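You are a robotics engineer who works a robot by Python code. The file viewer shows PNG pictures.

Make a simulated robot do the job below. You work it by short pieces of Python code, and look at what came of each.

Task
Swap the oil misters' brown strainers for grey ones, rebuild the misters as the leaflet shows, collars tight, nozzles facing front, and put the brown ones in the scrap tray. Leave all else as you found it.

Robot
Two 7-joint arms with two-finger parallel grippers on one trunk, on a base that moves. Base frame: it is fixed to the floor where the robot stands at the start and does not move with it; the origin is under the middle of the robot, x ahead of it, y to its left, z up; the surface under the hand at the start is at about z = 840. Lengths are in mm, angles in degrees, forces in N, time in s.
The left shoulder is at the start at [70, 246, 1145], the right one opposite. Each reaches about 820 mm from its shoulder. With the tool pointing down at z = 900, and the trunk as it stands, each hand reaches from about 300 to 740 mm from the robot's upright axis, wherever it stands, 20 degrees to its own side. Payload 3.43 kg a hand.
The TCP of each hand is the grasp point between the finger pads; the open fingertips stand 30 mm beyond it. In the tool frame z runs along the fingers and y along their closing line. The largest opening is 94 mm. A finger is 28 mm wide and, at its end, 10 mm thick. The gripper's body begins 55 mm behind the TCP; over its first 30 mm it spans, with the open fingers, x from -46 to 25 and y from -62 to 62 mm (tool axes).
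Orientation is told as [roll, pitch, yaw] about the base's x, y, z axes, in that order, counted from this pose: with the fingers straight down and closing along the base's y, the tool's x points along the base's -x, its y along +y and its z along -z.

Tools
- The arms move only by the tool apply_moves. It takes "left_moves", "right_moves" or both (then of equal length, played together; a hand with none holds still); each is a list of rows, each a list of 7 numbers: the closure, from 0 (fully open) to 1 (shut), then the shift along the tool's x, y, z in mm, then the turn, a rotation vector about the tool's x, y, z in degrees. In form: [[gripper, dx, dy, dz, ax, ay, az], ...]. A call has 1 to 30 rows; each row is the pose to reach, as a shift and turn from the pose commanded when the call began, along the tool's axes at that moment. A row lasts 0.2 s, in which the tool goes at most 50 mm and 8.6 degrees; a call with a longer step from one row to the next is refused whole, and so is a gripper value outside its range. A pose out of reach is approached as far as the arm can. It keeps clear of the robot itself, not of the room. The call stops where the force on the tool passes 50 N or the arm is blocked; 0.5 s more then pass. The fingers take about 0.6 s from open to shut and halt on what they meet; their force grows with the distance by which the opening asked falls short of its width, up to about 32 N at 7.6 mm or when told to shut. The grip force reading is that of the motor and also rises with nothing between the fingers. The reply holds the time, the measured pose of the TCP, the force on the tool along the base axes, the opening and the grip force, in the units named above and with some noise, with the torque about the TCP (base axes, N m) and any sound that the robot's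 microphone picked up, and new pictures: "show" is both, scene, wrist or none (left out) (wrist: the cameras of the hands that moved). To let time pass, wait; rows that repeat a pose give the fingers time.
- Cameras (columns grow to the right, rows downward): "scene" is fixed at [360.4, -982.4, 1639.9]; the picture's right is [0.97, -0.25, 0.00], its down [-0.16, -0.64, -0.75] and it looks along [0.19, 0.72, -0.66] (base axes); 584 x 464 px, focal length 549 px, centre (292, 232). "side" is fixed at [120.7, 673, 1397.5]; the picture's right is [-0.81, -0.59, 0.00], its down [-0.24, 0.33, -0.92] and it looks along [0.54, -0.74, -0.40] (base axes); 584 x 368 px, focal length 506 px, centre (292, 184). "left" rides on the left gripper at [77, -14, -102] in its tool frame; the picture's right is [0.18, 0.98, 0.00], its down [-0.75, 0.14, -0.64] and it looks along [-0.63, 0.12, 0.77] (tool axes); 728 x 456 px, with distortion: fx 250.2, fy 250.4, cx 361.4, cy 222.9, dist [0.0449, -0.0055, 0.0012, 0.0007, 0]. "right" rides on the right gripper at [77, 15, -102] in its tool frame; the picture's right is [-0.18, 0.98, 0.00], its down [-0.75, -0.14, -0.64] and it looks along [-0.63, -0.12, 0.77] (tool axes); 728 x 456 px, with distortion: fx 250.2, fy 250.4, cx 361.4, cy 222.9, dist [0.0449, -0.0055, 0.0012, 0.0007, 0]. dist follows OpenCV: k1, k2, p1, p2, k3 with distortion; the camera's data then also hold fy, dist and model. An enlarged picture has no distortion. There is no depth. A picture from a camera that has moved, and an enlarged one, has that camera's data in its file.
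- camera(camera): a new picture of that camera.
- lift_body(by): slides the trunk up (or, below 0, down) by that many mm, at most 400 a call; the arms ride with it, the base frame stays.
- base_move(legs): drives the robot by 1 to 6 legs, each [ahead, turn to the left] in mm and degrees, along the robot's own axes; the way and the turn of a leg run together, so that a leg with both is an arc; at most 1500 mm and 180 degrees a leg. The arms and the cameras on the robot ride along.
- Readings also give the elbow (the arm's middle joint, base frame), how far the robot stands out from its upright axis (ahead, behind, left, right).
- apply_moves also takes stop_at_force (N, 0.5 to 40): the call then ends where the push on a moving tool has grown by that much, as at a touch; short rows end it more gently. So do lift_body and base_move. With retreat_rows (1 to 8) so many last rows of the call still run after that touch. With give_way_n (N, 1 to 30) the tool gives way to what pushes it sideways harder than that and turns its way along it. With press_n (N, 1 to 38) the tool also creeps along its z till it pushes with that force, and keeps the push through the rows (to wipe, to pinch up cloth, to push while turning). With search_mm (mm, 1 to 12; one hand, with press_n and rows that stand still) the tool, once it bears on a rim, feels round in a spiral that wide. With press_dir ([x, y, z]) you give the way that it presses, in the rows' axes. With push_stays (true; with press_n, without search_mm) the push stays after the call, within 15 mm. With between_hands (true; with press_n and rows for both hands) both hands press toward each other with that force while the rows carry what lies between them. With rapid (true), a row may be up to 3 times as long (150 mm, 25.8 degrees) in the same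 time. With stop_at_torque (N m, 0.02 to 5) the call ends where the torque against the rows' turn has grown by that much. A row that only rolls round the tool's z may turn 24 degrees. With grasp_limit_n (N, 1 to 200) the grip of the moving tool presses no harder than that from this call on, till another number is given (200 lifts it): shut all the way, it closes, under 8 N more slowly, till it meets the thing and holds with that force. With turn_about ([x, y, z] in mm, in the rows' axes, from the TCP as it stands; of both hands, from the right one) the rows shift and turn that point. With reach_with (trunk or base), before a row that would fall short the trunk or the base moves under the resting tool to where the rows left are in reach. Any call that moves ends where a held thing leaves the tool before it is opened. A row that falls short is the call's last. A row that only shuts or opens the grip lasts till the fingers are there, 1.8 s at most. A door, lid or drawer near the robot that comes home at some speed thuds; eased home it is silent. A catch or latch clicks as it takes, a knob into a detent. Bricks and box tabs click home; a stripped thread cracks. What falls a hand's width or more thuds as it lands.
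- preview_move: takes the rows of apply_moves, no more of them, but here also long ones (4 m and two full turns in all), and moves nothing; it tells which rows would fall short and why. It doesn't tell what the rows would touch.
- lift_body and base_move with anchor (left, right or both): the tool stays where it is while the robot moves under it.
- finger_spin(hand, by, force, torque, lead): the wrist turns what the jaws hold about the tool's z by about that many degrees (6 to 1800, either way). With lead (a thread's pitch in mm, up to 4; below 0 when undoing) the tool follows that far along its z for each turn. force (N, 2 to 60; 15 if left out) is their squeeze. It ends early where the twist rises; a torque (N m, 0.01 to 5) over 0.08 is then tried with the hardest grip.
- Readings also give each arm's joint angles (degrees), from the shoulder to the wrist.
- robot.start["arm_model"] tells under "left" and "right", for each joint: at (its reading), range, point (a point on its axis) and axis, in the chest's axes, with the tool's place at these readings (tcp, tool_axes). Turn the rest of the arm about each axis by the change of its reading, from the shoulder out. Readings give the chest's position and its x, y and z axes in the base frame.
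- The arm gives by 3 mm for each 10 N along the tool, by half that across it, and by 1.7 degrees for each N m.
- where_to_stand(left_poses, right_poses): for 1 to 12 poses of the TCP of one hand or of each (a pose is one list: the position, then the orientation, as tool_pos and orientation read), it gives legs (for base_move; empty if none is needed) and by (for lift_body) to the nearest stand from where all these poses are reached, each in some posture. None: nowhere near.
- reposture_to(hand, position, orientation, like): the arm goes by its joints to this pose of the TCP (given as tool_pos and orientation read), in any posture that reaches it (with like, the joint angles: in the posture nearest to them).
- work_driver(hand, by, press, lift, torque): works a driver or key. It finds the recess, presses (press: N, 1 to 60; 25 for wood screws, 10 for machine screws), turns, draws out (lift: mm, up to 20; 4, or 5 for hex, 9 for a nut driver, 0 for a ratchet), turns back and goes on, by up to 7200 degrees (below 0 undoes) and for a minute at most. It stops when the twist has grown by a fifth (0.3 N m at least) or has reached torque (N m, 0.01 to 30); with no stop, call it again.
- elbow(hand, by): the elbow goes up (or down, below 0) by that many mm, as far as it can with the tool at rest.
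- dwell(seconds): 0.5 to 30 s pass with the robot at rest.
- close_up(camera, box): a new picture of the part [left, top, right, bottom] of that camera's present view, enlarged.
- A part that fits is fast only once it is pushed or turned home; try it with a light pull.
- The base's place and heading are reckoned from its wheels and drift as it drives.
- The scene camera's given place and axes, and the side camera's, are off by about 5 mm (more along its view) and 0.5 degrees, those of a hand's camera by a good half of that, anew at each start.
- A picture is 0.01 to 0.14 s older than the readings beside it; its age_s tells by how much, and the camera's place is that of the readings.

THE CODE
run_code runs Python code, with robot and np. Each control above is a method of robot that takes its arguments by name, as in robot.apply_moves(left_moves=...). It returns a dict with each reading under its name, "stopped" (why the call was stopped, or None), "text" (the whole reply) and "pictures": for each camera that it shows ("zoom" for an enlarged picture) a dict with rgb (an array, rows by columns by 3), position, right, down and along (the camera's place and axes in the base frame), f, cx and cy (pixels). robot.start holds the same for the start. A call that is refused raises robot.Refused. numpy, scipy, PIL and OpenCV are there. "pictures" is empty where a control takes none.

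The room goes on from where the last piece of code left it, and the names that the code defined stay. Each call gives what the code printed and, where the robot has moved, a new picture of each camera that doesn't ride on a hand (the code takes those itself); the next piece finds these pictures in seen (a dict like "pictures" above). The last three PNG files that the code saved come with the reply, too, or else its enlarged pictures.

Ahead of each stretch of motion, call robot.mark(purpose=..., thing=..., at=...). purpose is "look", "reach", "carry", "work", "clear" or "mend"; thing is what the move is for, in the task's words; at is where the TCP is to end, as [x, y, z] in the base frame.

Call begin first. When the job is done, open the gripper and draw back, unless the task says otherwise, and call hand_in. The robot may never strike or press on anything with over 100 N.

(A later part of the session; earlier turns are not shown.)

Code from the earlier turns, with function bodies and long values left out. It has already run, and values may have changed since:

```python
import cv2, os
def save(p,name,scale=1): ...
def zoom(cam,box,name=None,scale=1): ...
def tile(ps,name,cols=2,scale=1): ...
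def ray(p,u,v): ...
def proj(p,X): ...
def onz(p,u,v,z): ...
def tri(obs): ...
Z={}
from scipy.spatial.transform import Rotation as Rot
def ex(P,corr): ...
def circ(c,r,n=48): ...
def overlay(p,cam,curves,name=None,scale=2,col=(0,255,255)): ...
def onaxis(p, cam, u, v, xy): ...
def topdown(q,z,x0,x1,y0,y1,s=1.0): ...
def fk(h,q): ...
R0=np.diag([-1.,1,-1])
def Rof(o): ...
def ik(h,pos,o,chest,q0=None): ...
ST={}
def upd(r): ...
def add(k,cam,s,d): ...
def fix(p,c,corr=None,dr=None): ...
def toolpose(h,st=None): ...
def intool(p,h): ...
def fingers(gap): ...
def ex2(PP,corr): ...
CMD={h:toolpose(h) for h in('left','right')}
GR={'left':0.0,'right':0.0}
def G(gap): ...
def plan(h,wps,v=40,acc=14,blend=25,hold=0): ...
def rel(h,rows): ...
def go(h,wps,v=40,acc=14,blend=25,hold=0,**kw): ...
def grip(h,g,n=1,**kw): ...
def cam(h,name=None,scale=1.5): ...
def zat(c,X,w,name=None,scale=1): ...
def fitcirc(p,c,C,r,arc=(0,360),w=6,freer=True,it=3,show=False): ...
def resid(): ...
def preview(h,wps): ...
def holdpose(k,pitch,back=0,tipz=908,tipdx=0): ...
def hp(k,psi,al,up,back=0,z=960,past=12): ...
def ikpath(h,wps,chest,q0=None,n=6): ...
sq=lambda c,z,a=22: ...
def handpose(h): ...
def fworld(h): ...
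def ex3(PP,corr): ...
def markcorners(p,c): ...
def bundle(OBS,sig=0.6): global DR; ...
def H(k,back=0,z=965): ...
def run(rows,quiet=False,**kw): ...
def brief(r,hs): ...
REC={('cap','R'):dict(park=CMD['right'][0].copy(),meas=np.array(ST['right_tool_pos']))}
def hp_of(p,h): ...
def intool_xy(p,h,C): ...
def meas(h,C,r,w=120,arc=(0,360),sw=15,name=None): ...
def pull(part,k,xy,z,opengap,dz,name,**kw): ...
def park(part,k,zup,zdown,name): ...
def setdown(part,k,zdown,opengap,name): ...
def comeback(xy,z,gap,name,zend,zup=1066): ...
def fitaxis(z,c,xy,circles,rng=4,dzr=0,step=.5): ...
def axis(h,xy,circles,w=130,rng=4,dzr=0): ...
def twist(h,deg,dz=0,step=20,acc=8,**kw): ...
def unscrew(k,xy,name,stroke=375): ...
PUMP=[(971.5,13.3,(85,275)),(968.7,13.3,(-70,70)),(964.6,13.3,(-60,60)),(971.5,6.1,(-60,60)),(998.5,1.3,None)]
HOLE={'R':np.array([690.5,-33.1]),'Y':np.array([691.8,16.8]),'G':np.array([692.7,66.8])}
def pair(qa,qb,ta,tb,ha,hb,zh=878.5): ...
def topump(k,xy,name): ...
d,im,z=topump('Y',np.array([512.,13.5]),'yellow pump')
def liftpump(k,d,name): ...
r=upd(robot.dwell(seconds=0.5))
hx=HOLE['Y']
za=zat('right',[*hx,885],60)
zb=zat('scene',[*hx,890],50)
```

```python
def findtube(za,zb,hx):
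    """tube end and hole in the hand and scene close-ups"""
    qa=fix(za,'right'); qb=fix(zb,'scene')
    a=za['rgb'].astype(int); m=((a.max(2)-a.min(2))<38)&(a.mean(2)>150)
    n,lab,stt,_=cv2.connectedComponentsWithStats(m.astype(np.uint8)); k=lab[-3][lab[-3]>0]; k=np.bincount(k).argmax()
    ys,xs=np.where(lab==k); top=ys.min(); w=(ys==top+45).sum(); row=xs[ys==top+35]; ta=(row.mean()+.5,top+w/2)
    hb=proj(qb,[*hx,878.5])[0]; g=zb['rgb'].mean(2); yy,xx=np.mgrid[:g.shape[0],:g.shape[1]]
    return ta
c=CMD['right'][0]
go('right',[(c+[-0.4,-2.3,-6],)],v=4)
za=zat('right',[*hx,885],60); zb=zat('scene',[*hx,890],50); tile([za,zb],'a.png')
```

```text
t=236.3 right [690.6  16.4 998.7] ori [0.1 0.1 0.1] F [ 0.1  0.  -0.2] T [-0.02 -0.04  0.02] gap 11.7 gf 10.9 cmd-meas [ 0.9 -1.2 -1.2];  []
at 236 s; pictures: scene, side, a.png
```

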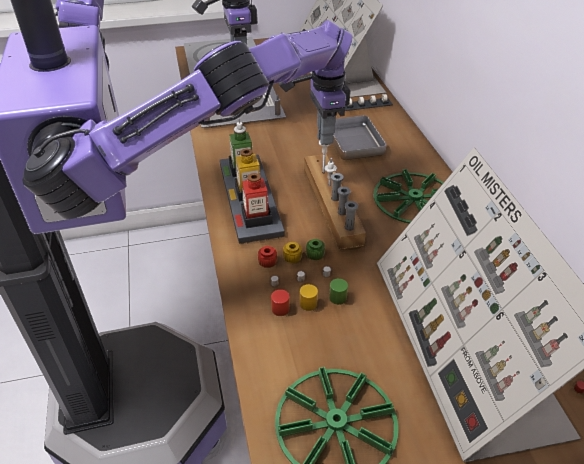

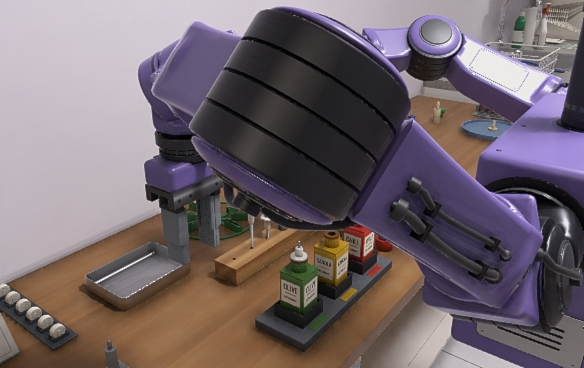

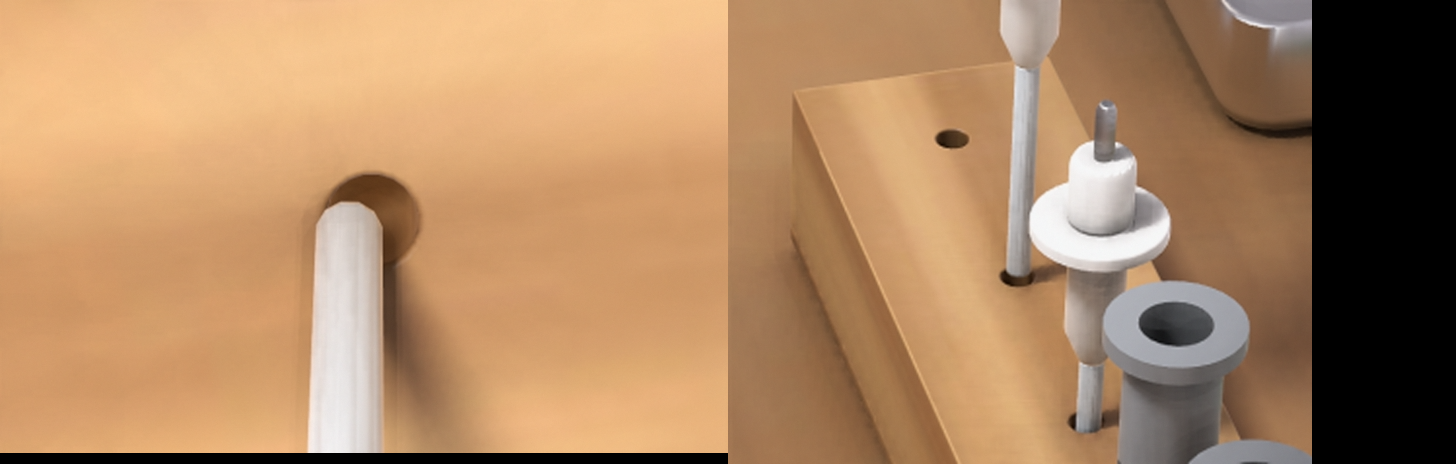

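```python
print(pair(fix(za,'right'),fix(zb,'scene'),(349,234),(1018-728,272),(374,220),(1017-728,277)))
c=CMD['right'][0]
go('right',[(c+[0.2,1.3,0],)],v=.5,acc=.5)
za=zat('right',[*hx,885],60); zb=zat('scene',[*hx,890],50); tile([za,zb],'a.png')
```

```text
(array([ 0.36,  1.83, -2.61]), [0.1, 0.1], array([693.52,  15.4 , 881.11]))
t=237.1 right [692.2  17.9 997.7] ori [0.1 0.2 0. ] F [ 0.2  0.8 -1.2] T [ 0.03 -0.02  0.03] gap 11.7 gf 10.9 cmd-meas [-0.5 -1.4 -0.2];  []
at 237 s; pictures: scene, side, a.png
```

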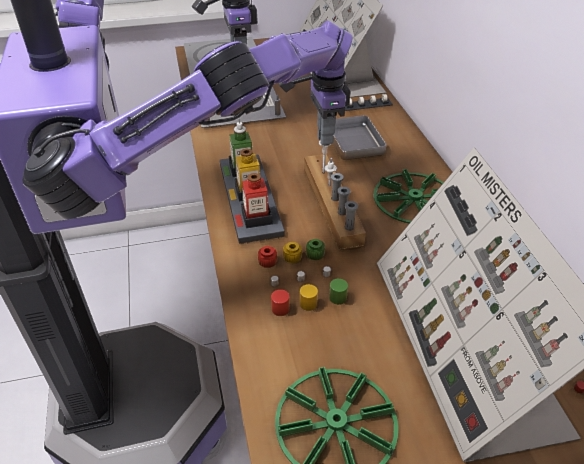

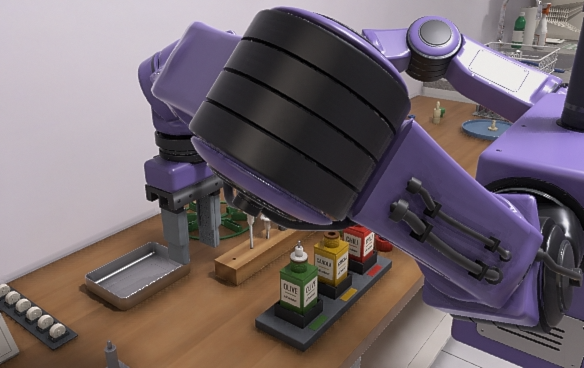

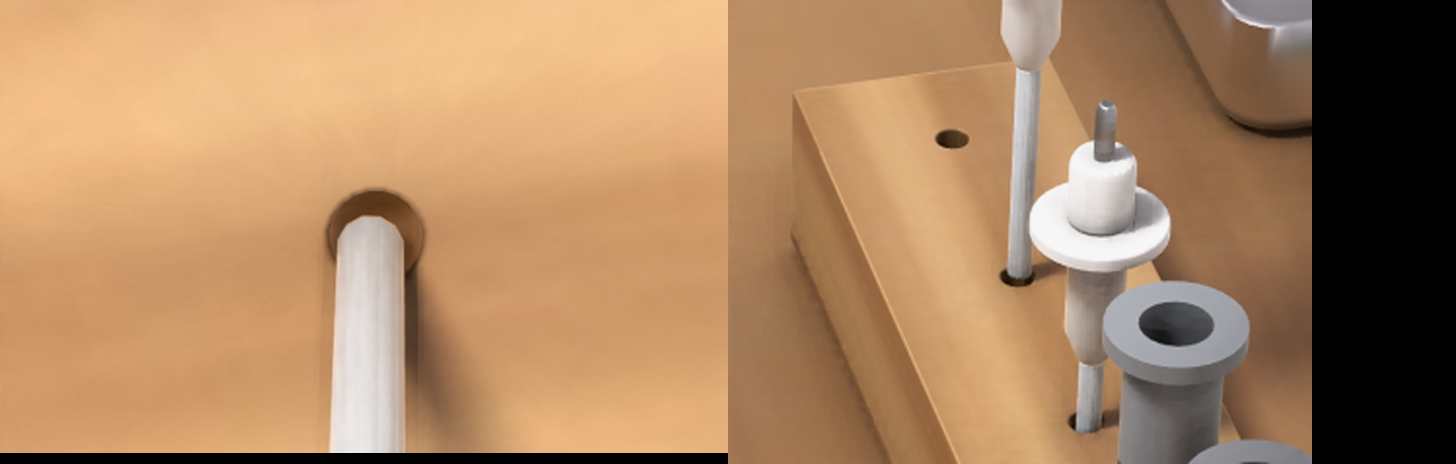

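```python
def standpump(k,d,name):
    c=CMD['right'][0]; xy=c[:2]+d
    r=go('right',[([*xy,c[2]-2],),([*xy,959.5],)],v=4.5,acc=1.5,blend=1,stop_at_force=2.5)
    if ST['right_tool_pos'][2]>968: return False
    REC['pump',k].update(park=CMD['right'][0].copy(),pmeas=np.array(ST['right_tool_pos']))
    robot.mark(purpose='clear',thing=name,at=[*xy,1010])
    grip('right',G(28)); return True
if standpump('Y',[-0.2,0.3],'yellow pump'):
    d,im,z=topump('G',np.array([514.,108]),'green pump')
    tile([im,zat('scene',[*hx,910],97)],'a.png')
```

```text
t=240.1 right [691.1  17.4 962.1] ori [0.1 0.1 0. ] F [0.  0.2 0.5] T [-0.03 -0.01  0.  ] gap 11.7 gf 10.7 cmd-meas [ 0.4 -0.6  0. ];  ["stopped in row 12 (right hand): the force on the tool changed by as much as was asked; the commanded pose now lies on the row's line, as far along as "]
t=240.7 right [691.2  17.6 961.9] ori [0.  0.2 0.1] F [0.2 0.4 0.9] T [0.02 0.03 0.02] gap 27.9 gf 0.0 cmd-meas [ 0.3 -0.8  0.2];  ['left_mean force: [-0.11, 0.0, 0.18]', 'right_mean force: [0.14, -0.04, 0.39]']
t=243.4 right [ 511.5  110.5 1037.4] ori [-0.1  0.  -0.1] F [-0.5  0.4  0.3] T [0.   0.05 0.01] gap 26.7 gf 0.0 cmd-meas [ 2.5 -2.5  0.6];  []
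axis [515.7 108.5   0. ] score 1.03 rel hand [ 2.09 -0.71] hand [ 513.61  109.21 1038.59]
at 243 s; pictures: scene, side, a.png
```

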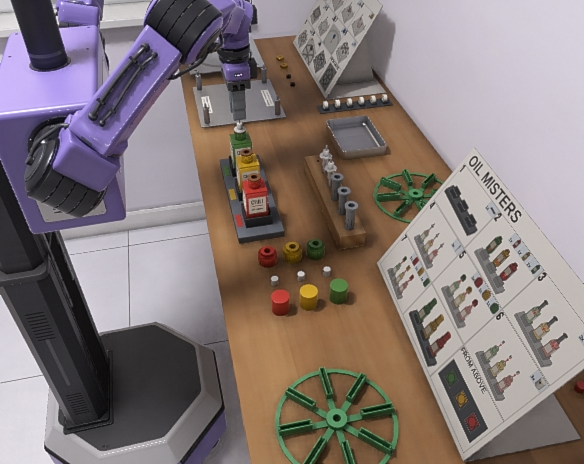

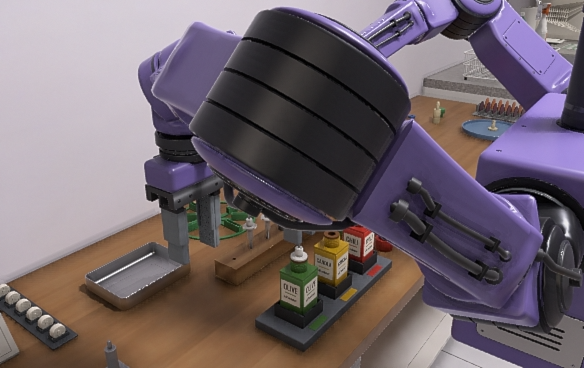

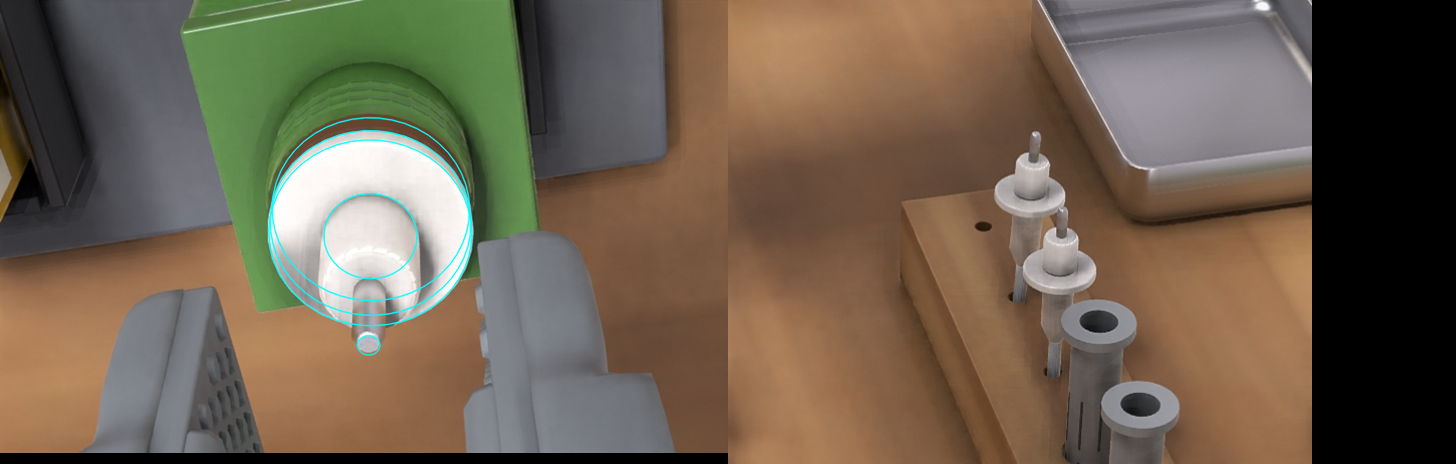

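```python
HOLE['G']=np.array([692.3,65.8])
za,zb=liftpump('G',np.array([0.8,0.0]),'green pump')
```

```text
t=244.9 right [ 512.7  111.1 1006.4] ori [-0.2  0.1 -0.1] F [0.1 0.2 1.2] T [-0.01 -0.01  0.01] gap 23.0 gf 0.1 cmd-meas [ 2.1 -3.1 -0.4];  []
t=246.1 right [ 512.7  110.7 1006.1] ori [-0.2  0.1 -0.1] F [ 0.2 -0.4  0.3] T [ 0.03  0.01 -0.03] gap 12.1 gf 11.4 cmd-meas [ 2.1 -2.7 -0.1];  ['left_mean force: [0.0, 0.34, 0.03]', 'right_mean force: [-0.3, 0.0, 0.26]']
t=249.5 right [ 691.1   66.5 1003.8] ori [-0.2  0.1 -0.2] F [ 0.2 -0.4 -0.3] T [ 0.01 -0.01  0.01] gap 12.1 gf 11.7 cmd-meas [ 1.3  0.  -0.3];  []
at 249 s; pictures: scene, side, a.png
```

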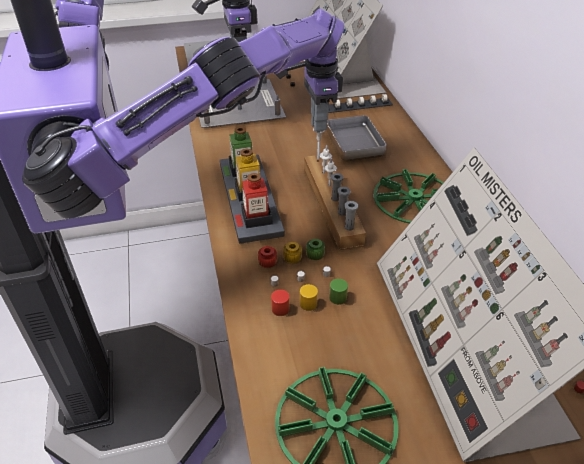

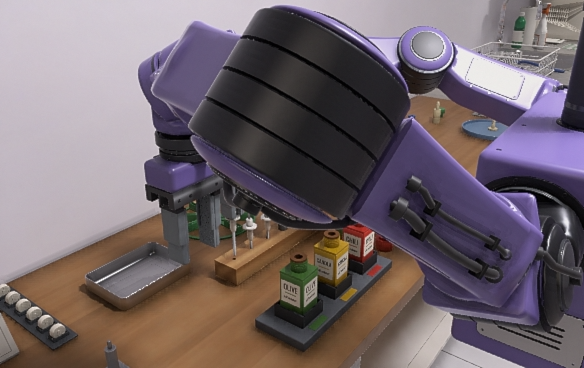

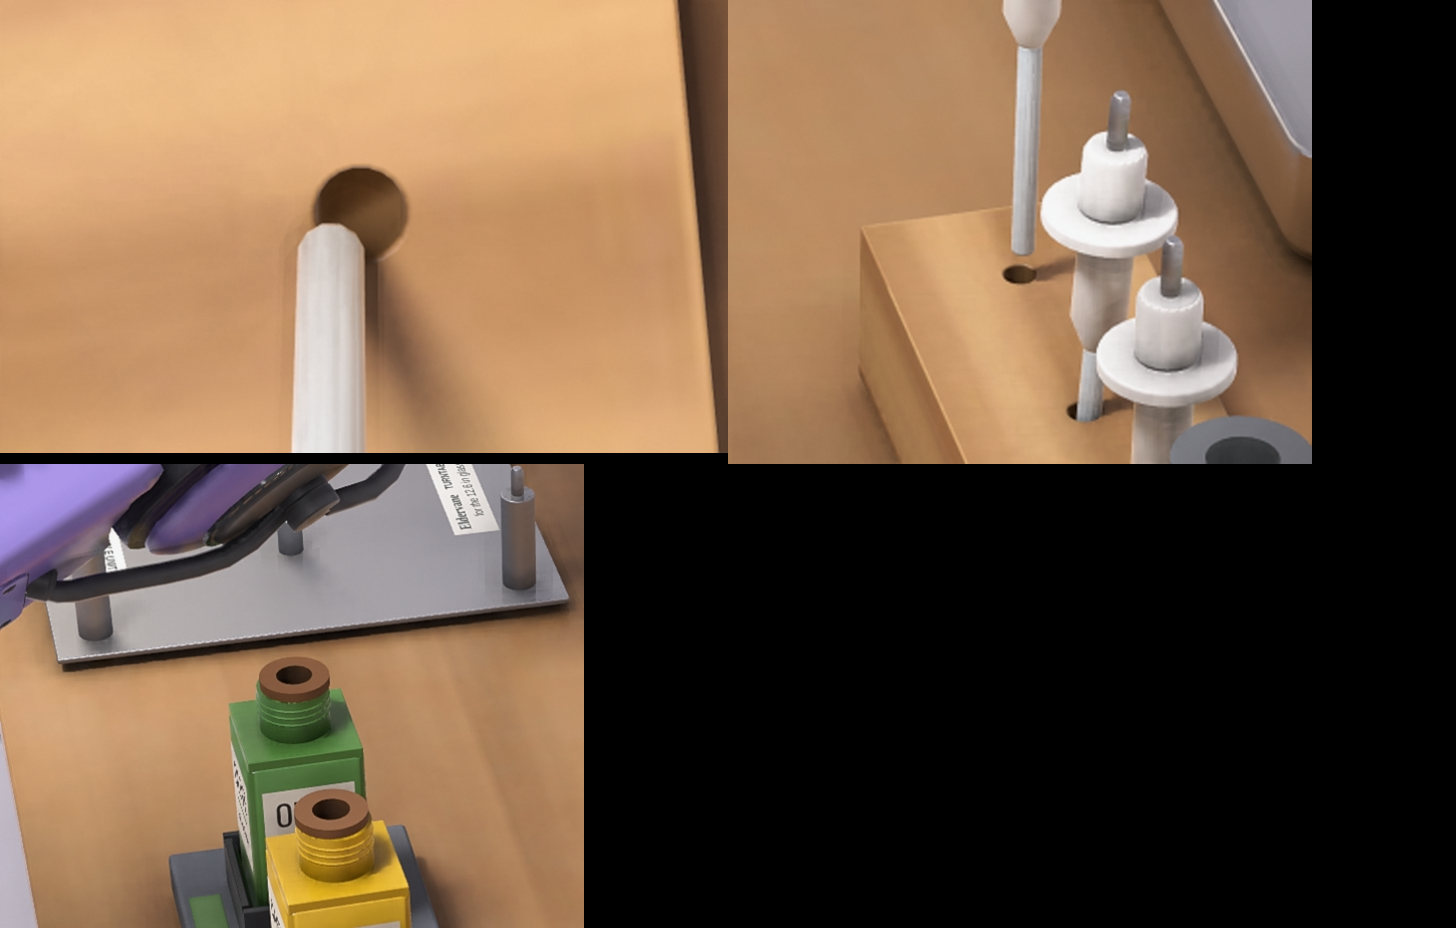

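```python
d,e,T=pair(fix(za,'right'),fix(zb,'scene'),(331,256),(1022-728,249),(362,214),(1019-728,274)); print(d,e)
c=CMD['right'][0]; hx=HOLE['G']
go('right',[(c+[d[0]*.8,d[1]*.85,d[2]+2.5],)],v=1.2,acc=1)
za=zat('right',[*hx,885],60); zb=zat('scene',[*hx,890],50); tile([za,zb],'a.png')
```

```text
[ 0.24  2.26 -7.76] [0.0, 0.0]
t=251.1 right [691.5  68.8 997.2] ori [-0.2  0.1 -0.1] F [ 0.  -0.8  0. ] T [ 0.02 -0.04 -0.05] gap 12.1 gf 11.1 cmd-meas [ 1.1 -0.4  1. ];  []
at 251 s; pictures: scene, side, a.png
```

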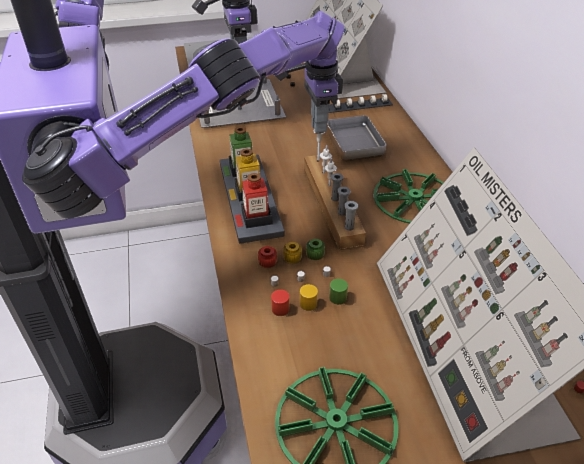

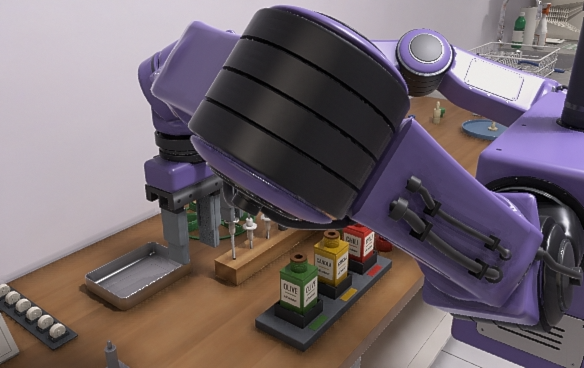

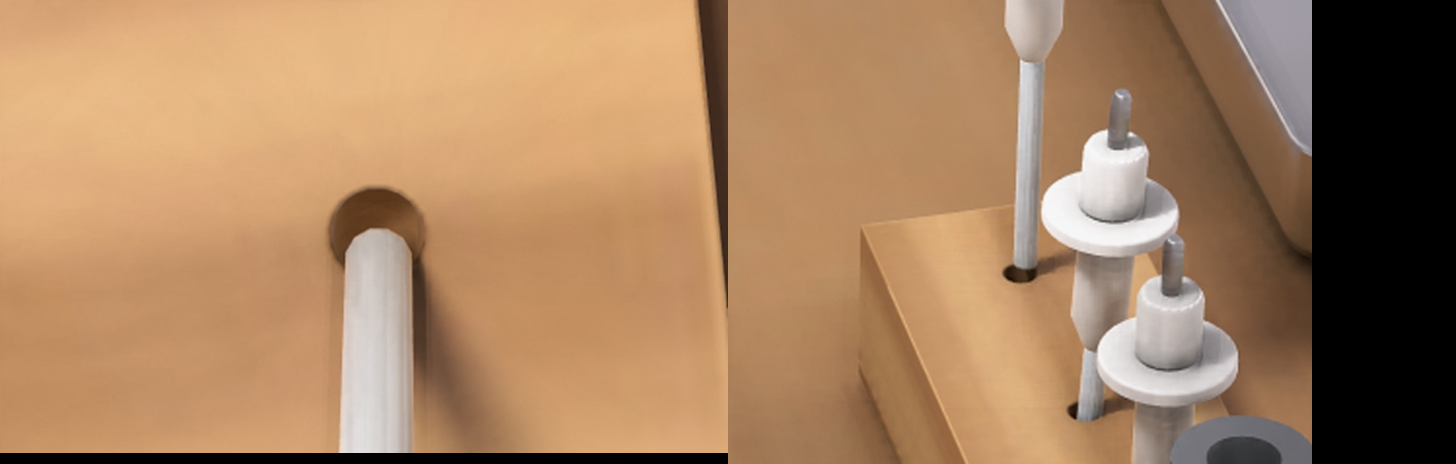

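```python
ok=standpump('G',[-0.9,-0.1],'green pump'); print(ok)
assert ok
CMD['left']=(CMD['left'][0]+np.array([1.5,-1,2.5]),CMD['left'][1])
SG={'R':np.array([687.3,-182.4]),'Y':np.array([688.4,-132.7]),'G':np.array([689.3,-82.9])}
AX={'R':np.array([511.,-80.]),'Y':np.array([513.,14.]),'G':np.array([515.,108.5])}
c=CMD['right'][0]
robot.mark(purpose='reach',thing='brown strainer of the green mister',at=[*AX['G'],994])
rr=plan('right',[([c[0],c[1],1020],),([*SG['R'],1025],None,G(40)),([*SG['R'],990],)],blend=[15,20])
pl=[(CMD['left'][0],CMD['left'][1],GR['left'])]*3+plan('left',[([*AX['G'],1045],[0,0,82],G(40)),([*AX['G'],1012],)],blend=20)
run({'right':rr,'left':pl},grasp_limit_n=12)
print(ST['left_joint angles'])
BR=[(968.5,13.3,None),(968.5,6.6,None),(964.4,13.3,(-60,60))]
d,im,z=axis('left',AX['G'],BR,w=130,dzr=4,rng=5)
zs=zat('scene',[*AX['G'],975],50)
tile([im,overlay(zs,'scene',fworld('left'),scale=1),zat('right',[*SG['R'],930],130)],'a.png')
```

```text
t=254.1 right [692.3  69.2 961.8] ori [-0.2  0.1 -0.1] F [ 0.2 -0.9  0.4] T [ 0.02 -0.01  0.  ] gap 12.1 gf 11.5 cmd-meas [-0.6 -0.9 -0. ];  ["stopped in row 12 (right hand): the force on the tool changed by as much as was asked; the commanded pose now lies on the row's line, as far along as "]
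t=254.7 right [692.4  69.4 961.6] ori [-0.2  0.1 -0.1] F [-0.3  0.   0.6] T [-0.04  0.01 -0.03] gap 27.8 gf 0.0 cmd-meas [-0.7 -1.1  0.2];  ['left_mean force: [-0.07, -0.39, 0.34]', 'right_mean force: [-0.09, -0.23, -0.07]']
True
t=259.1 right [ 687.5 -181.6  991.1] ori [0.1 0.1 0. ] F [0.2 0.4 0.5] T [0.01 0.04 0.01] gap 39.8 gf 0.0 cmd-meas [-0.2 -0.8 -1.1]; left [ 513.8  109.5 1011.4] ori [-0.2 -0.4 82.1] F [ 0.3  1.1 -0.6] T [-0.01  0.01  0.  ] gap 42.5 gf 0.0 cmd-meas [ 1.2 -1.   0.6];  []
[156.4, 17.1, 34.7, 122.7, -19.3, -60.4, 150.5]
axis [514.8 109.8   1.5] score 0.99 rel hand [-0.06 -0.37] hand [ 514.86  110.17 1011.66]
at 259 s; pictures: scene, side, a.png
```

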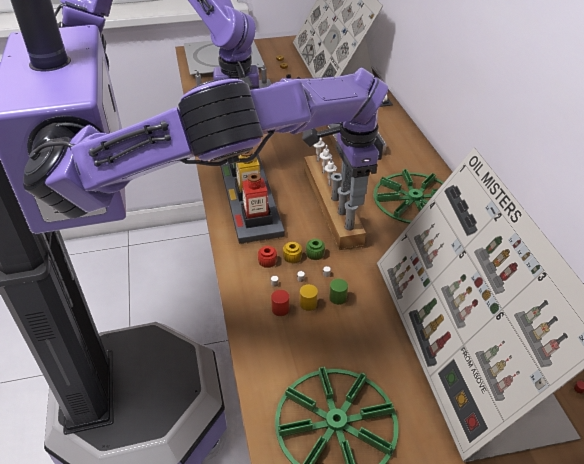

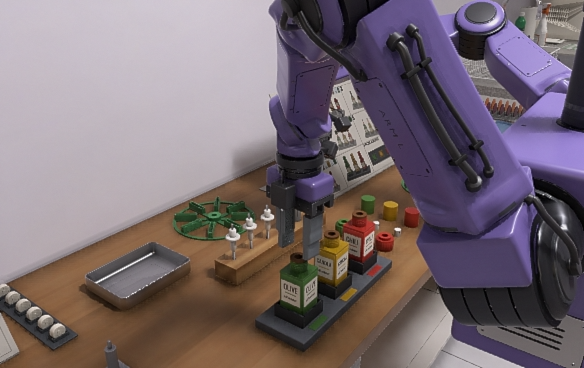

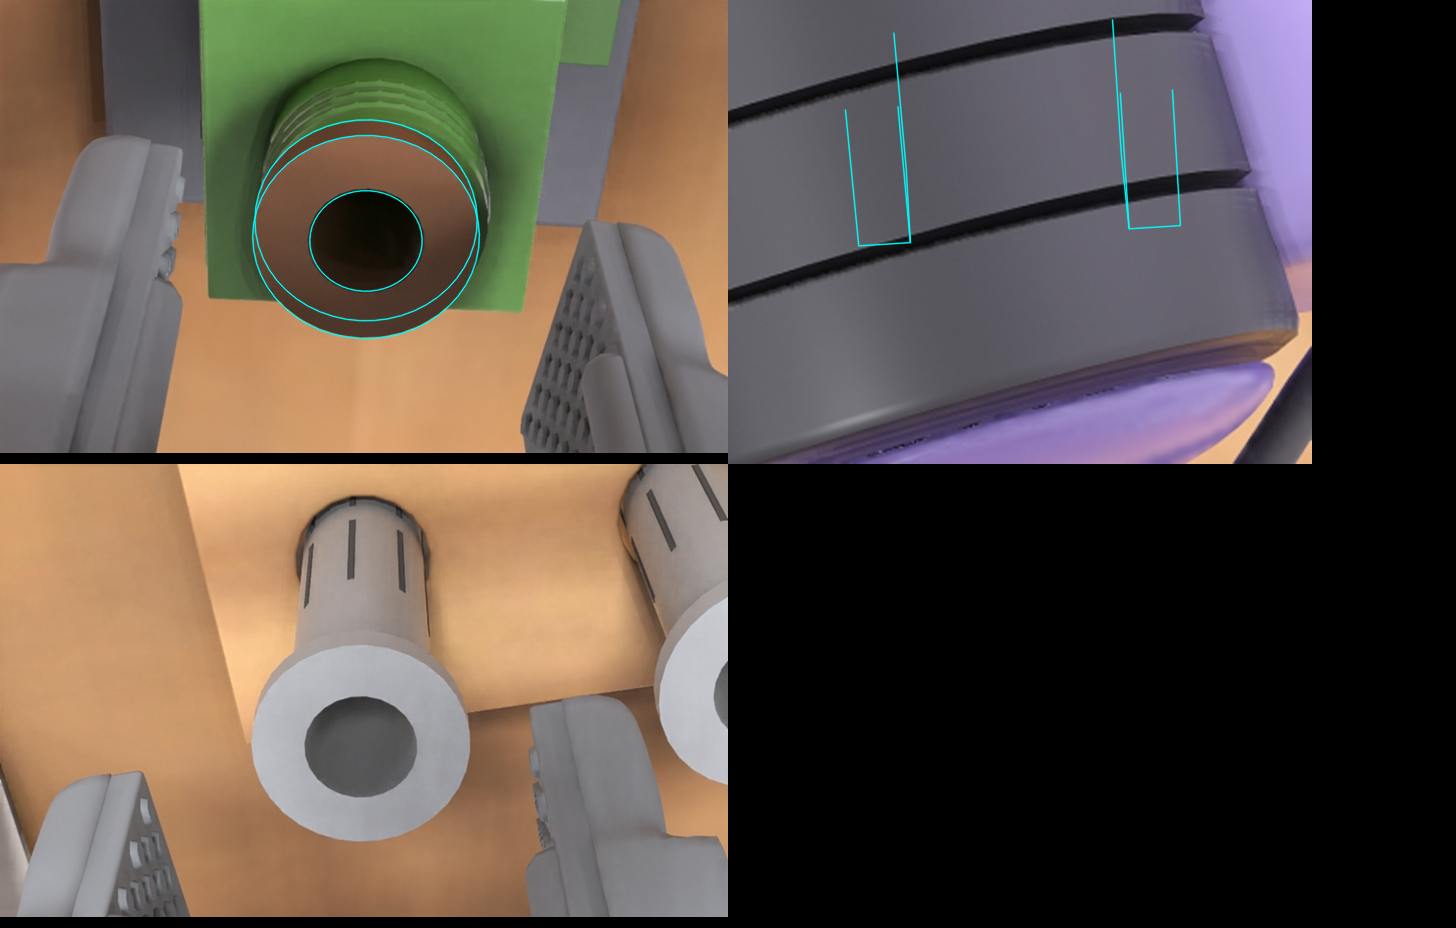

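```python
zs=zat('side',[*AX['G'],975],80); Z['t']=zs
o,s=fitaxis(zs,'side',AX['G'],BR,4,0); print(o)
tile([overlay(zs,'side',fworld('left')+[circ([*o[:2],zz],r) for zz,r,_ in BR],scale=2),cv2.resize(zs['rgb'],None,fx=2,fy=2,interpolation=cv2.INTER_CUBIC)],'a.png',cols=1)
print(handpose('left')[0])
```

```text
[517.1 106.8   0. ]
[ 514.86  110.17 1011.66]
at 259 s; pictures: a.png
```

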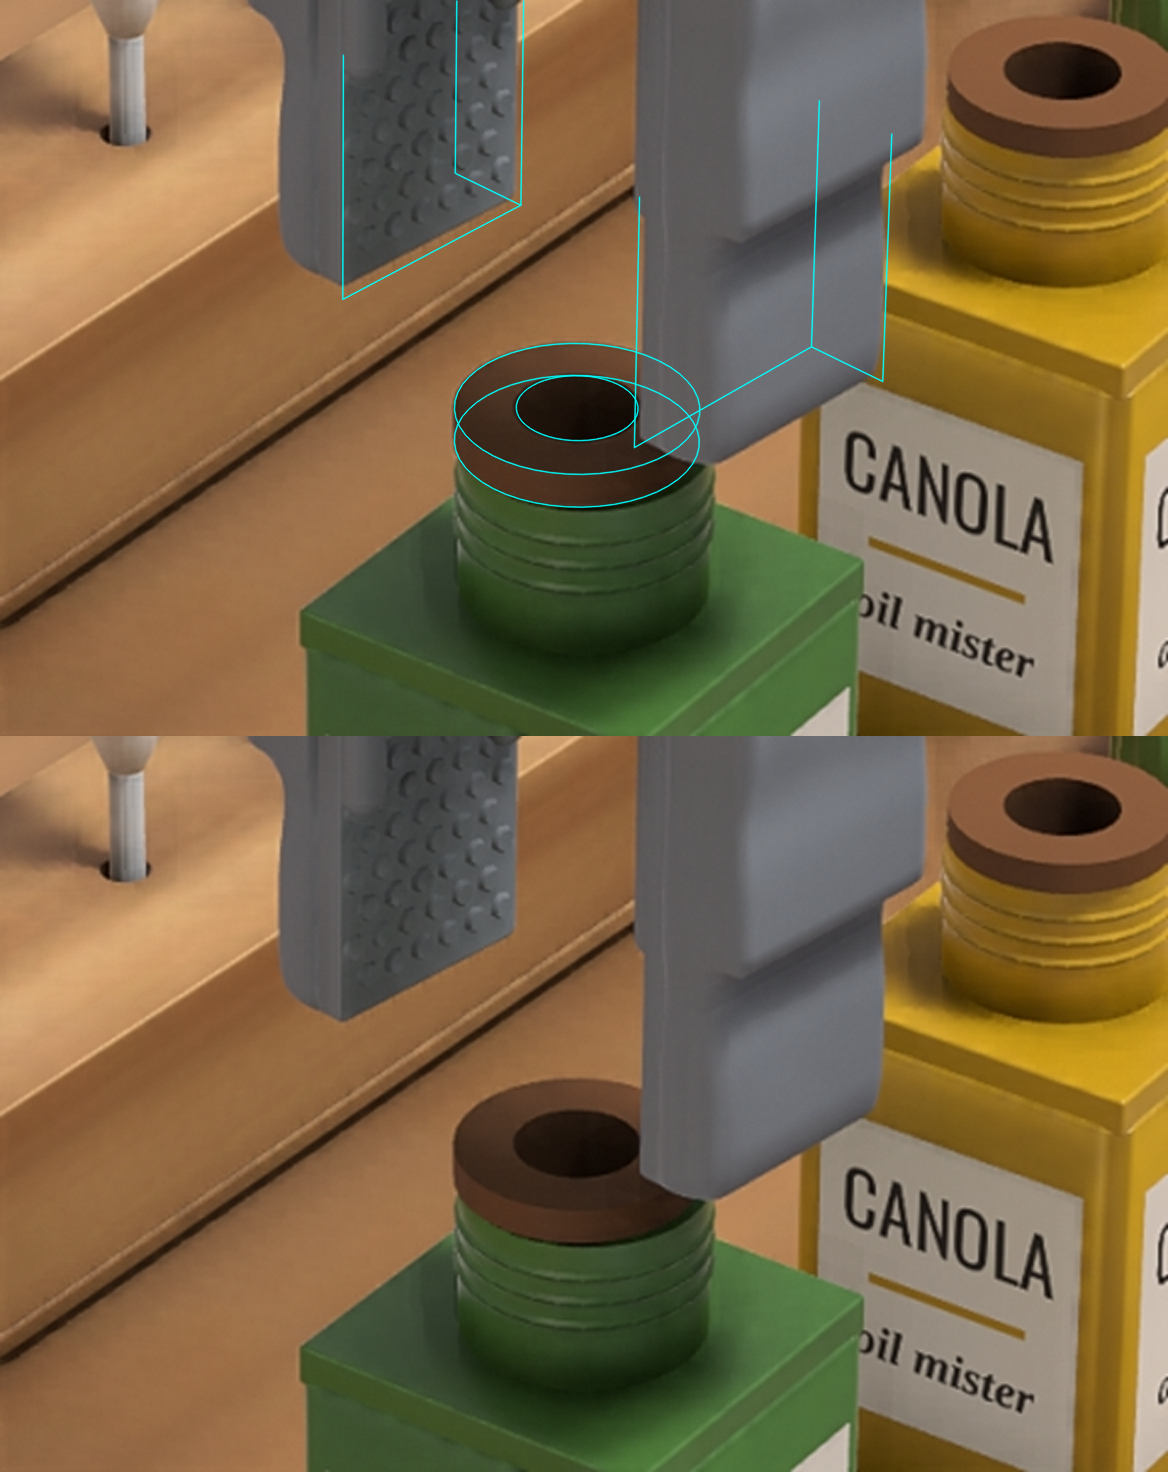

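```python
c=CMD['left'][0]
go('left',[(c+[0,-0.3,-15.6],None,G(33))],v=8,acc=4)
z1=zat('side',[*AX['G'],968],60)
grip('left',1.0,grasp_limit_n=12)
z2=zat('side',[*AX['G'],968],60); z3=zat('left',[*AX['G'],968],130)
REC['brown','G']=dict(cmd=CMD['left'][0].copy(),meas=np.array(ST['left_tool_pos']),hp=handpose('left')[0])
robot.mark(purpose='carry',thing='brown strainer of the green mister',at=[780,183,915])
go('left',[(CMD['left'][0]+[0,0,12],)],v=6,acc=3)
tile([z1,z2,z3,zat('side',[*AX['G'],968],60)],'a.png')
```

```text
t=260.4 left [515.  108.4 996.1] ori [-0.2 -0.4 82. ] F [-0.2 -0.9 -1. ] T [-0.02  0.02  0.02] gap 33.2 gf 0.1 cmd-meas [ 0.  -0.2  0.3];  []
t=261.8 left [514.7 108.2 995.9] ori [-0.1 -0.4 82. ] F [-0.2  0.6 -0.7] T [-0.02  0.02 -0.02] gap 26.0 gf 9.7 cmd-meas [0.3 0.  0.5];  ['left_mean force: [-0.08, -0.02, -0.05]', 'right_mean force: [0.04, 0.17, 0.04]']
t=263.4 left [ 514.9  107.3 1009.8] ori [ 0.  -0.3 82.1] F [-0.2  0.3 -0.3] T [ 0.   -0.02 -0.02] gap 26.0 gf 9.4 cmd-meas [ 0.1  0.9 -1.4];  []
at 263 s; pictures: scene, side, a.png
```

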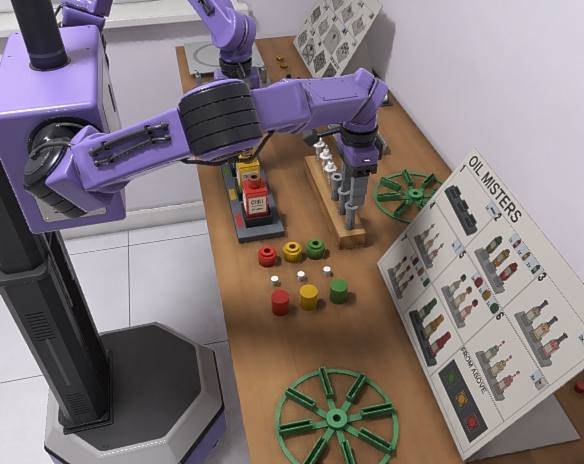

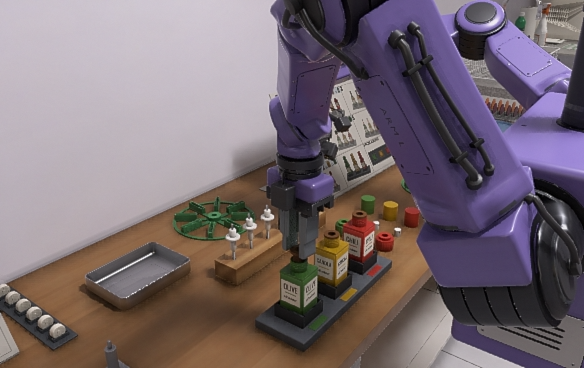

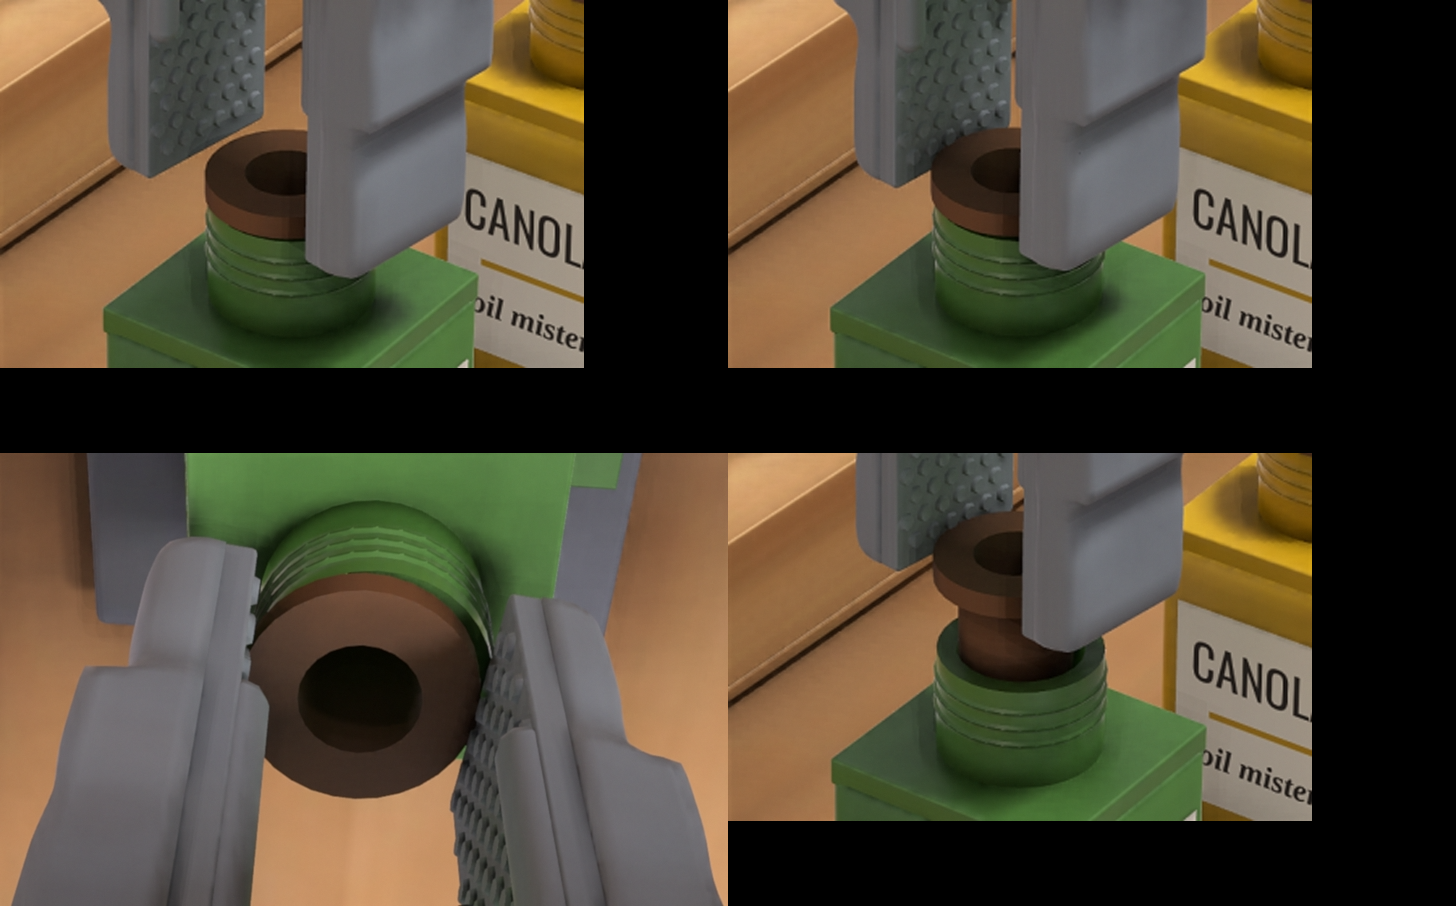

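```python
c=REC['brown','G']['cmd']
go('left',[(c+[0,0,102],)],v=26,acc=9)
zs=zat('side',[*AX['G'],1020],130); tile([zs,zat('left',[*AX['G'],1020],150)],'a.png')
def eul(Rm): return Rot.from_matrix(Rm@R0.T).as_euler('xyz',degrees=True)
def slant(az,tilt,yaw):
    a=np.radians(az); ax=np.cross([0,0,-1],[np.cos(a),np.sin(a),0])
    return eul(Rot.from_rotvec(ax*np.radians(tilt)).as_matrix()@Rof([0,0,yaw]))
for yaw in(82,60,30):
    o=slant(-65,50,yaw); zt=Rof(o)[:,2]
    wps=[(np.array([x,150,853])-110*zt,o) for x in(825,850,872)]
    print(yaw,o,zt,wps[0][0]); 
    for q in ikpath('left',wps,np.array(ST['chest position'])): print('   ',*q)
    print(preview('left',wps)['text'])
```

```text
t=265.4 left [ 515.6  108.9 1099.4] ori [ 0.  -0.2 82. ] F [-0.3  0.5 -0.3] T [0.   0.   0.01] gap 26.0 gf 9.7 cmd-meas [-0.6 -0.7 -1. ];  []
82 [-32.99  39.98  69.71] [ 0.32 -0.69 -0.64] [789.39 226.37 923.71]
    [ 98.  44.  58.  67.  -7. -51.  82.] 0.0 [ 420.  430. 1159.]
    [ 95.  39.  61.  57.  -3. -56.  82.] 0.0 [ 437.  408. 1149.]
    [ 92.  33.  62.  46.  -0. -62.  82.] 0.0 [ 453.  382. 1137.]
every row is in reach
60 [-44.31  26.06  49.23] [ 0.32 -0.69 -0.64] [789.39 226.37 923.71]
    [ 95.  45.  63.  67. -11. -52.  62.] 0.0 [ 418.  434. 1151.]
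    [ 93.  40.  65.  57.  -8. -57.  62.] 0.0 [ 435.  411. 1142.]
    [ 90.  34.  67.  46.  -5. -62.  62.] 0.0 [ 451.  384. 1131.]
every row is in reach
30 [-49.89   3.83  28.22] [ 0.32 -0.69 -0.64] [789.39 226.37 923.71]
    [ 92.  46.  69.  67. -17. -53.  36.] 0.0 [ 415.  437. 1140.]
    [ 90.  40.  71.  57. -14. -58.  35.] 0.0 [ 433.  414. 1132.]
    [ 88.  34.  73.  46. -10. -63.  34.] 0.0 [ 449.  387. 1124.]
every row is in reach
at 265 s; pictures: scene, side, a.png
```

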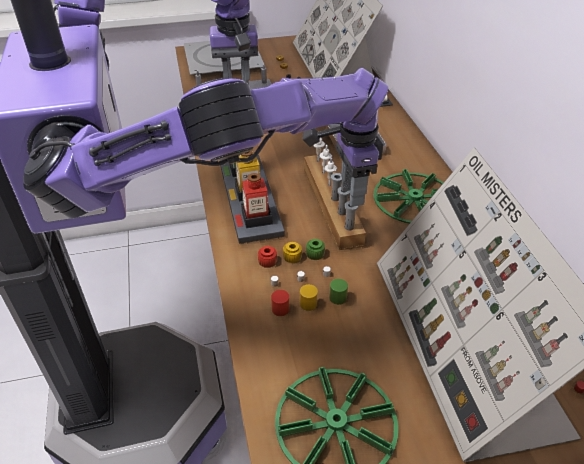

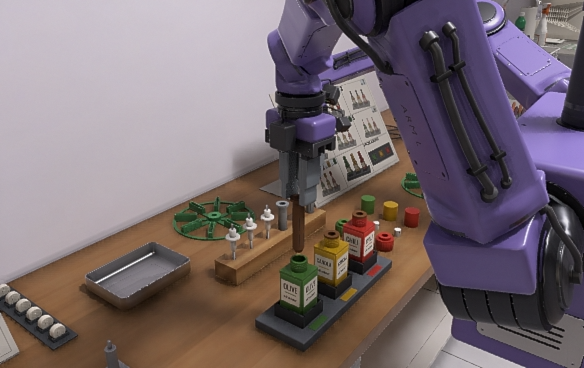

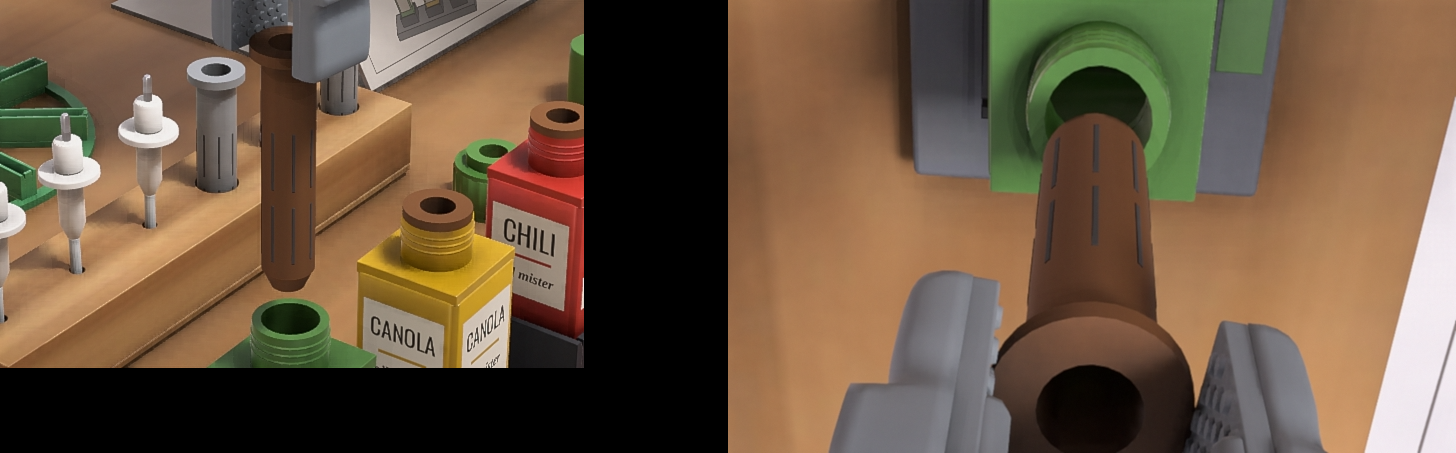

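```python
oT=slant(-65,56,75); zT=Rof(oT)[:,2]
TIP={'G':[869,155,852.5],'Y':[847,137,852.5],'R':[827,121,852.5]}
def totray(k,name):
    pT=np.array(TIP[k])-118*zT
    robot.mark(purpose='carry',thing=name,at=pT.tolist())
    wps=[([690,205,1085],slant(-65,25,80)),(pT+[-15,0,75],oT),(pT+[0,0,4],)]
    return wps,pT
wps,pT=totray('G','brown strainer of the green mister')
print(preview('left',[(w[0],w[1] if len(w)>1 else oT) for w in wps])['text'])
go('left',wps,blend=[60,35],v=36,acc=10)
tile([zat('side',[830,185,880],170),zat('scene',[830,185,880],120),cam('left')],'a.png')
```

```text
every row is in reach
t=269.2 left [830.3 244.  925.3] ori [-43.5  39.2  58.7] F [-0.9 -0.5  0.4] T [ 0.    0.   -0.02] gap 26.0 gf 10.2 cmd-meas [-2.6 -0.3 -2.8];  []
at 269 s; pictures: scene, side, a.png
```

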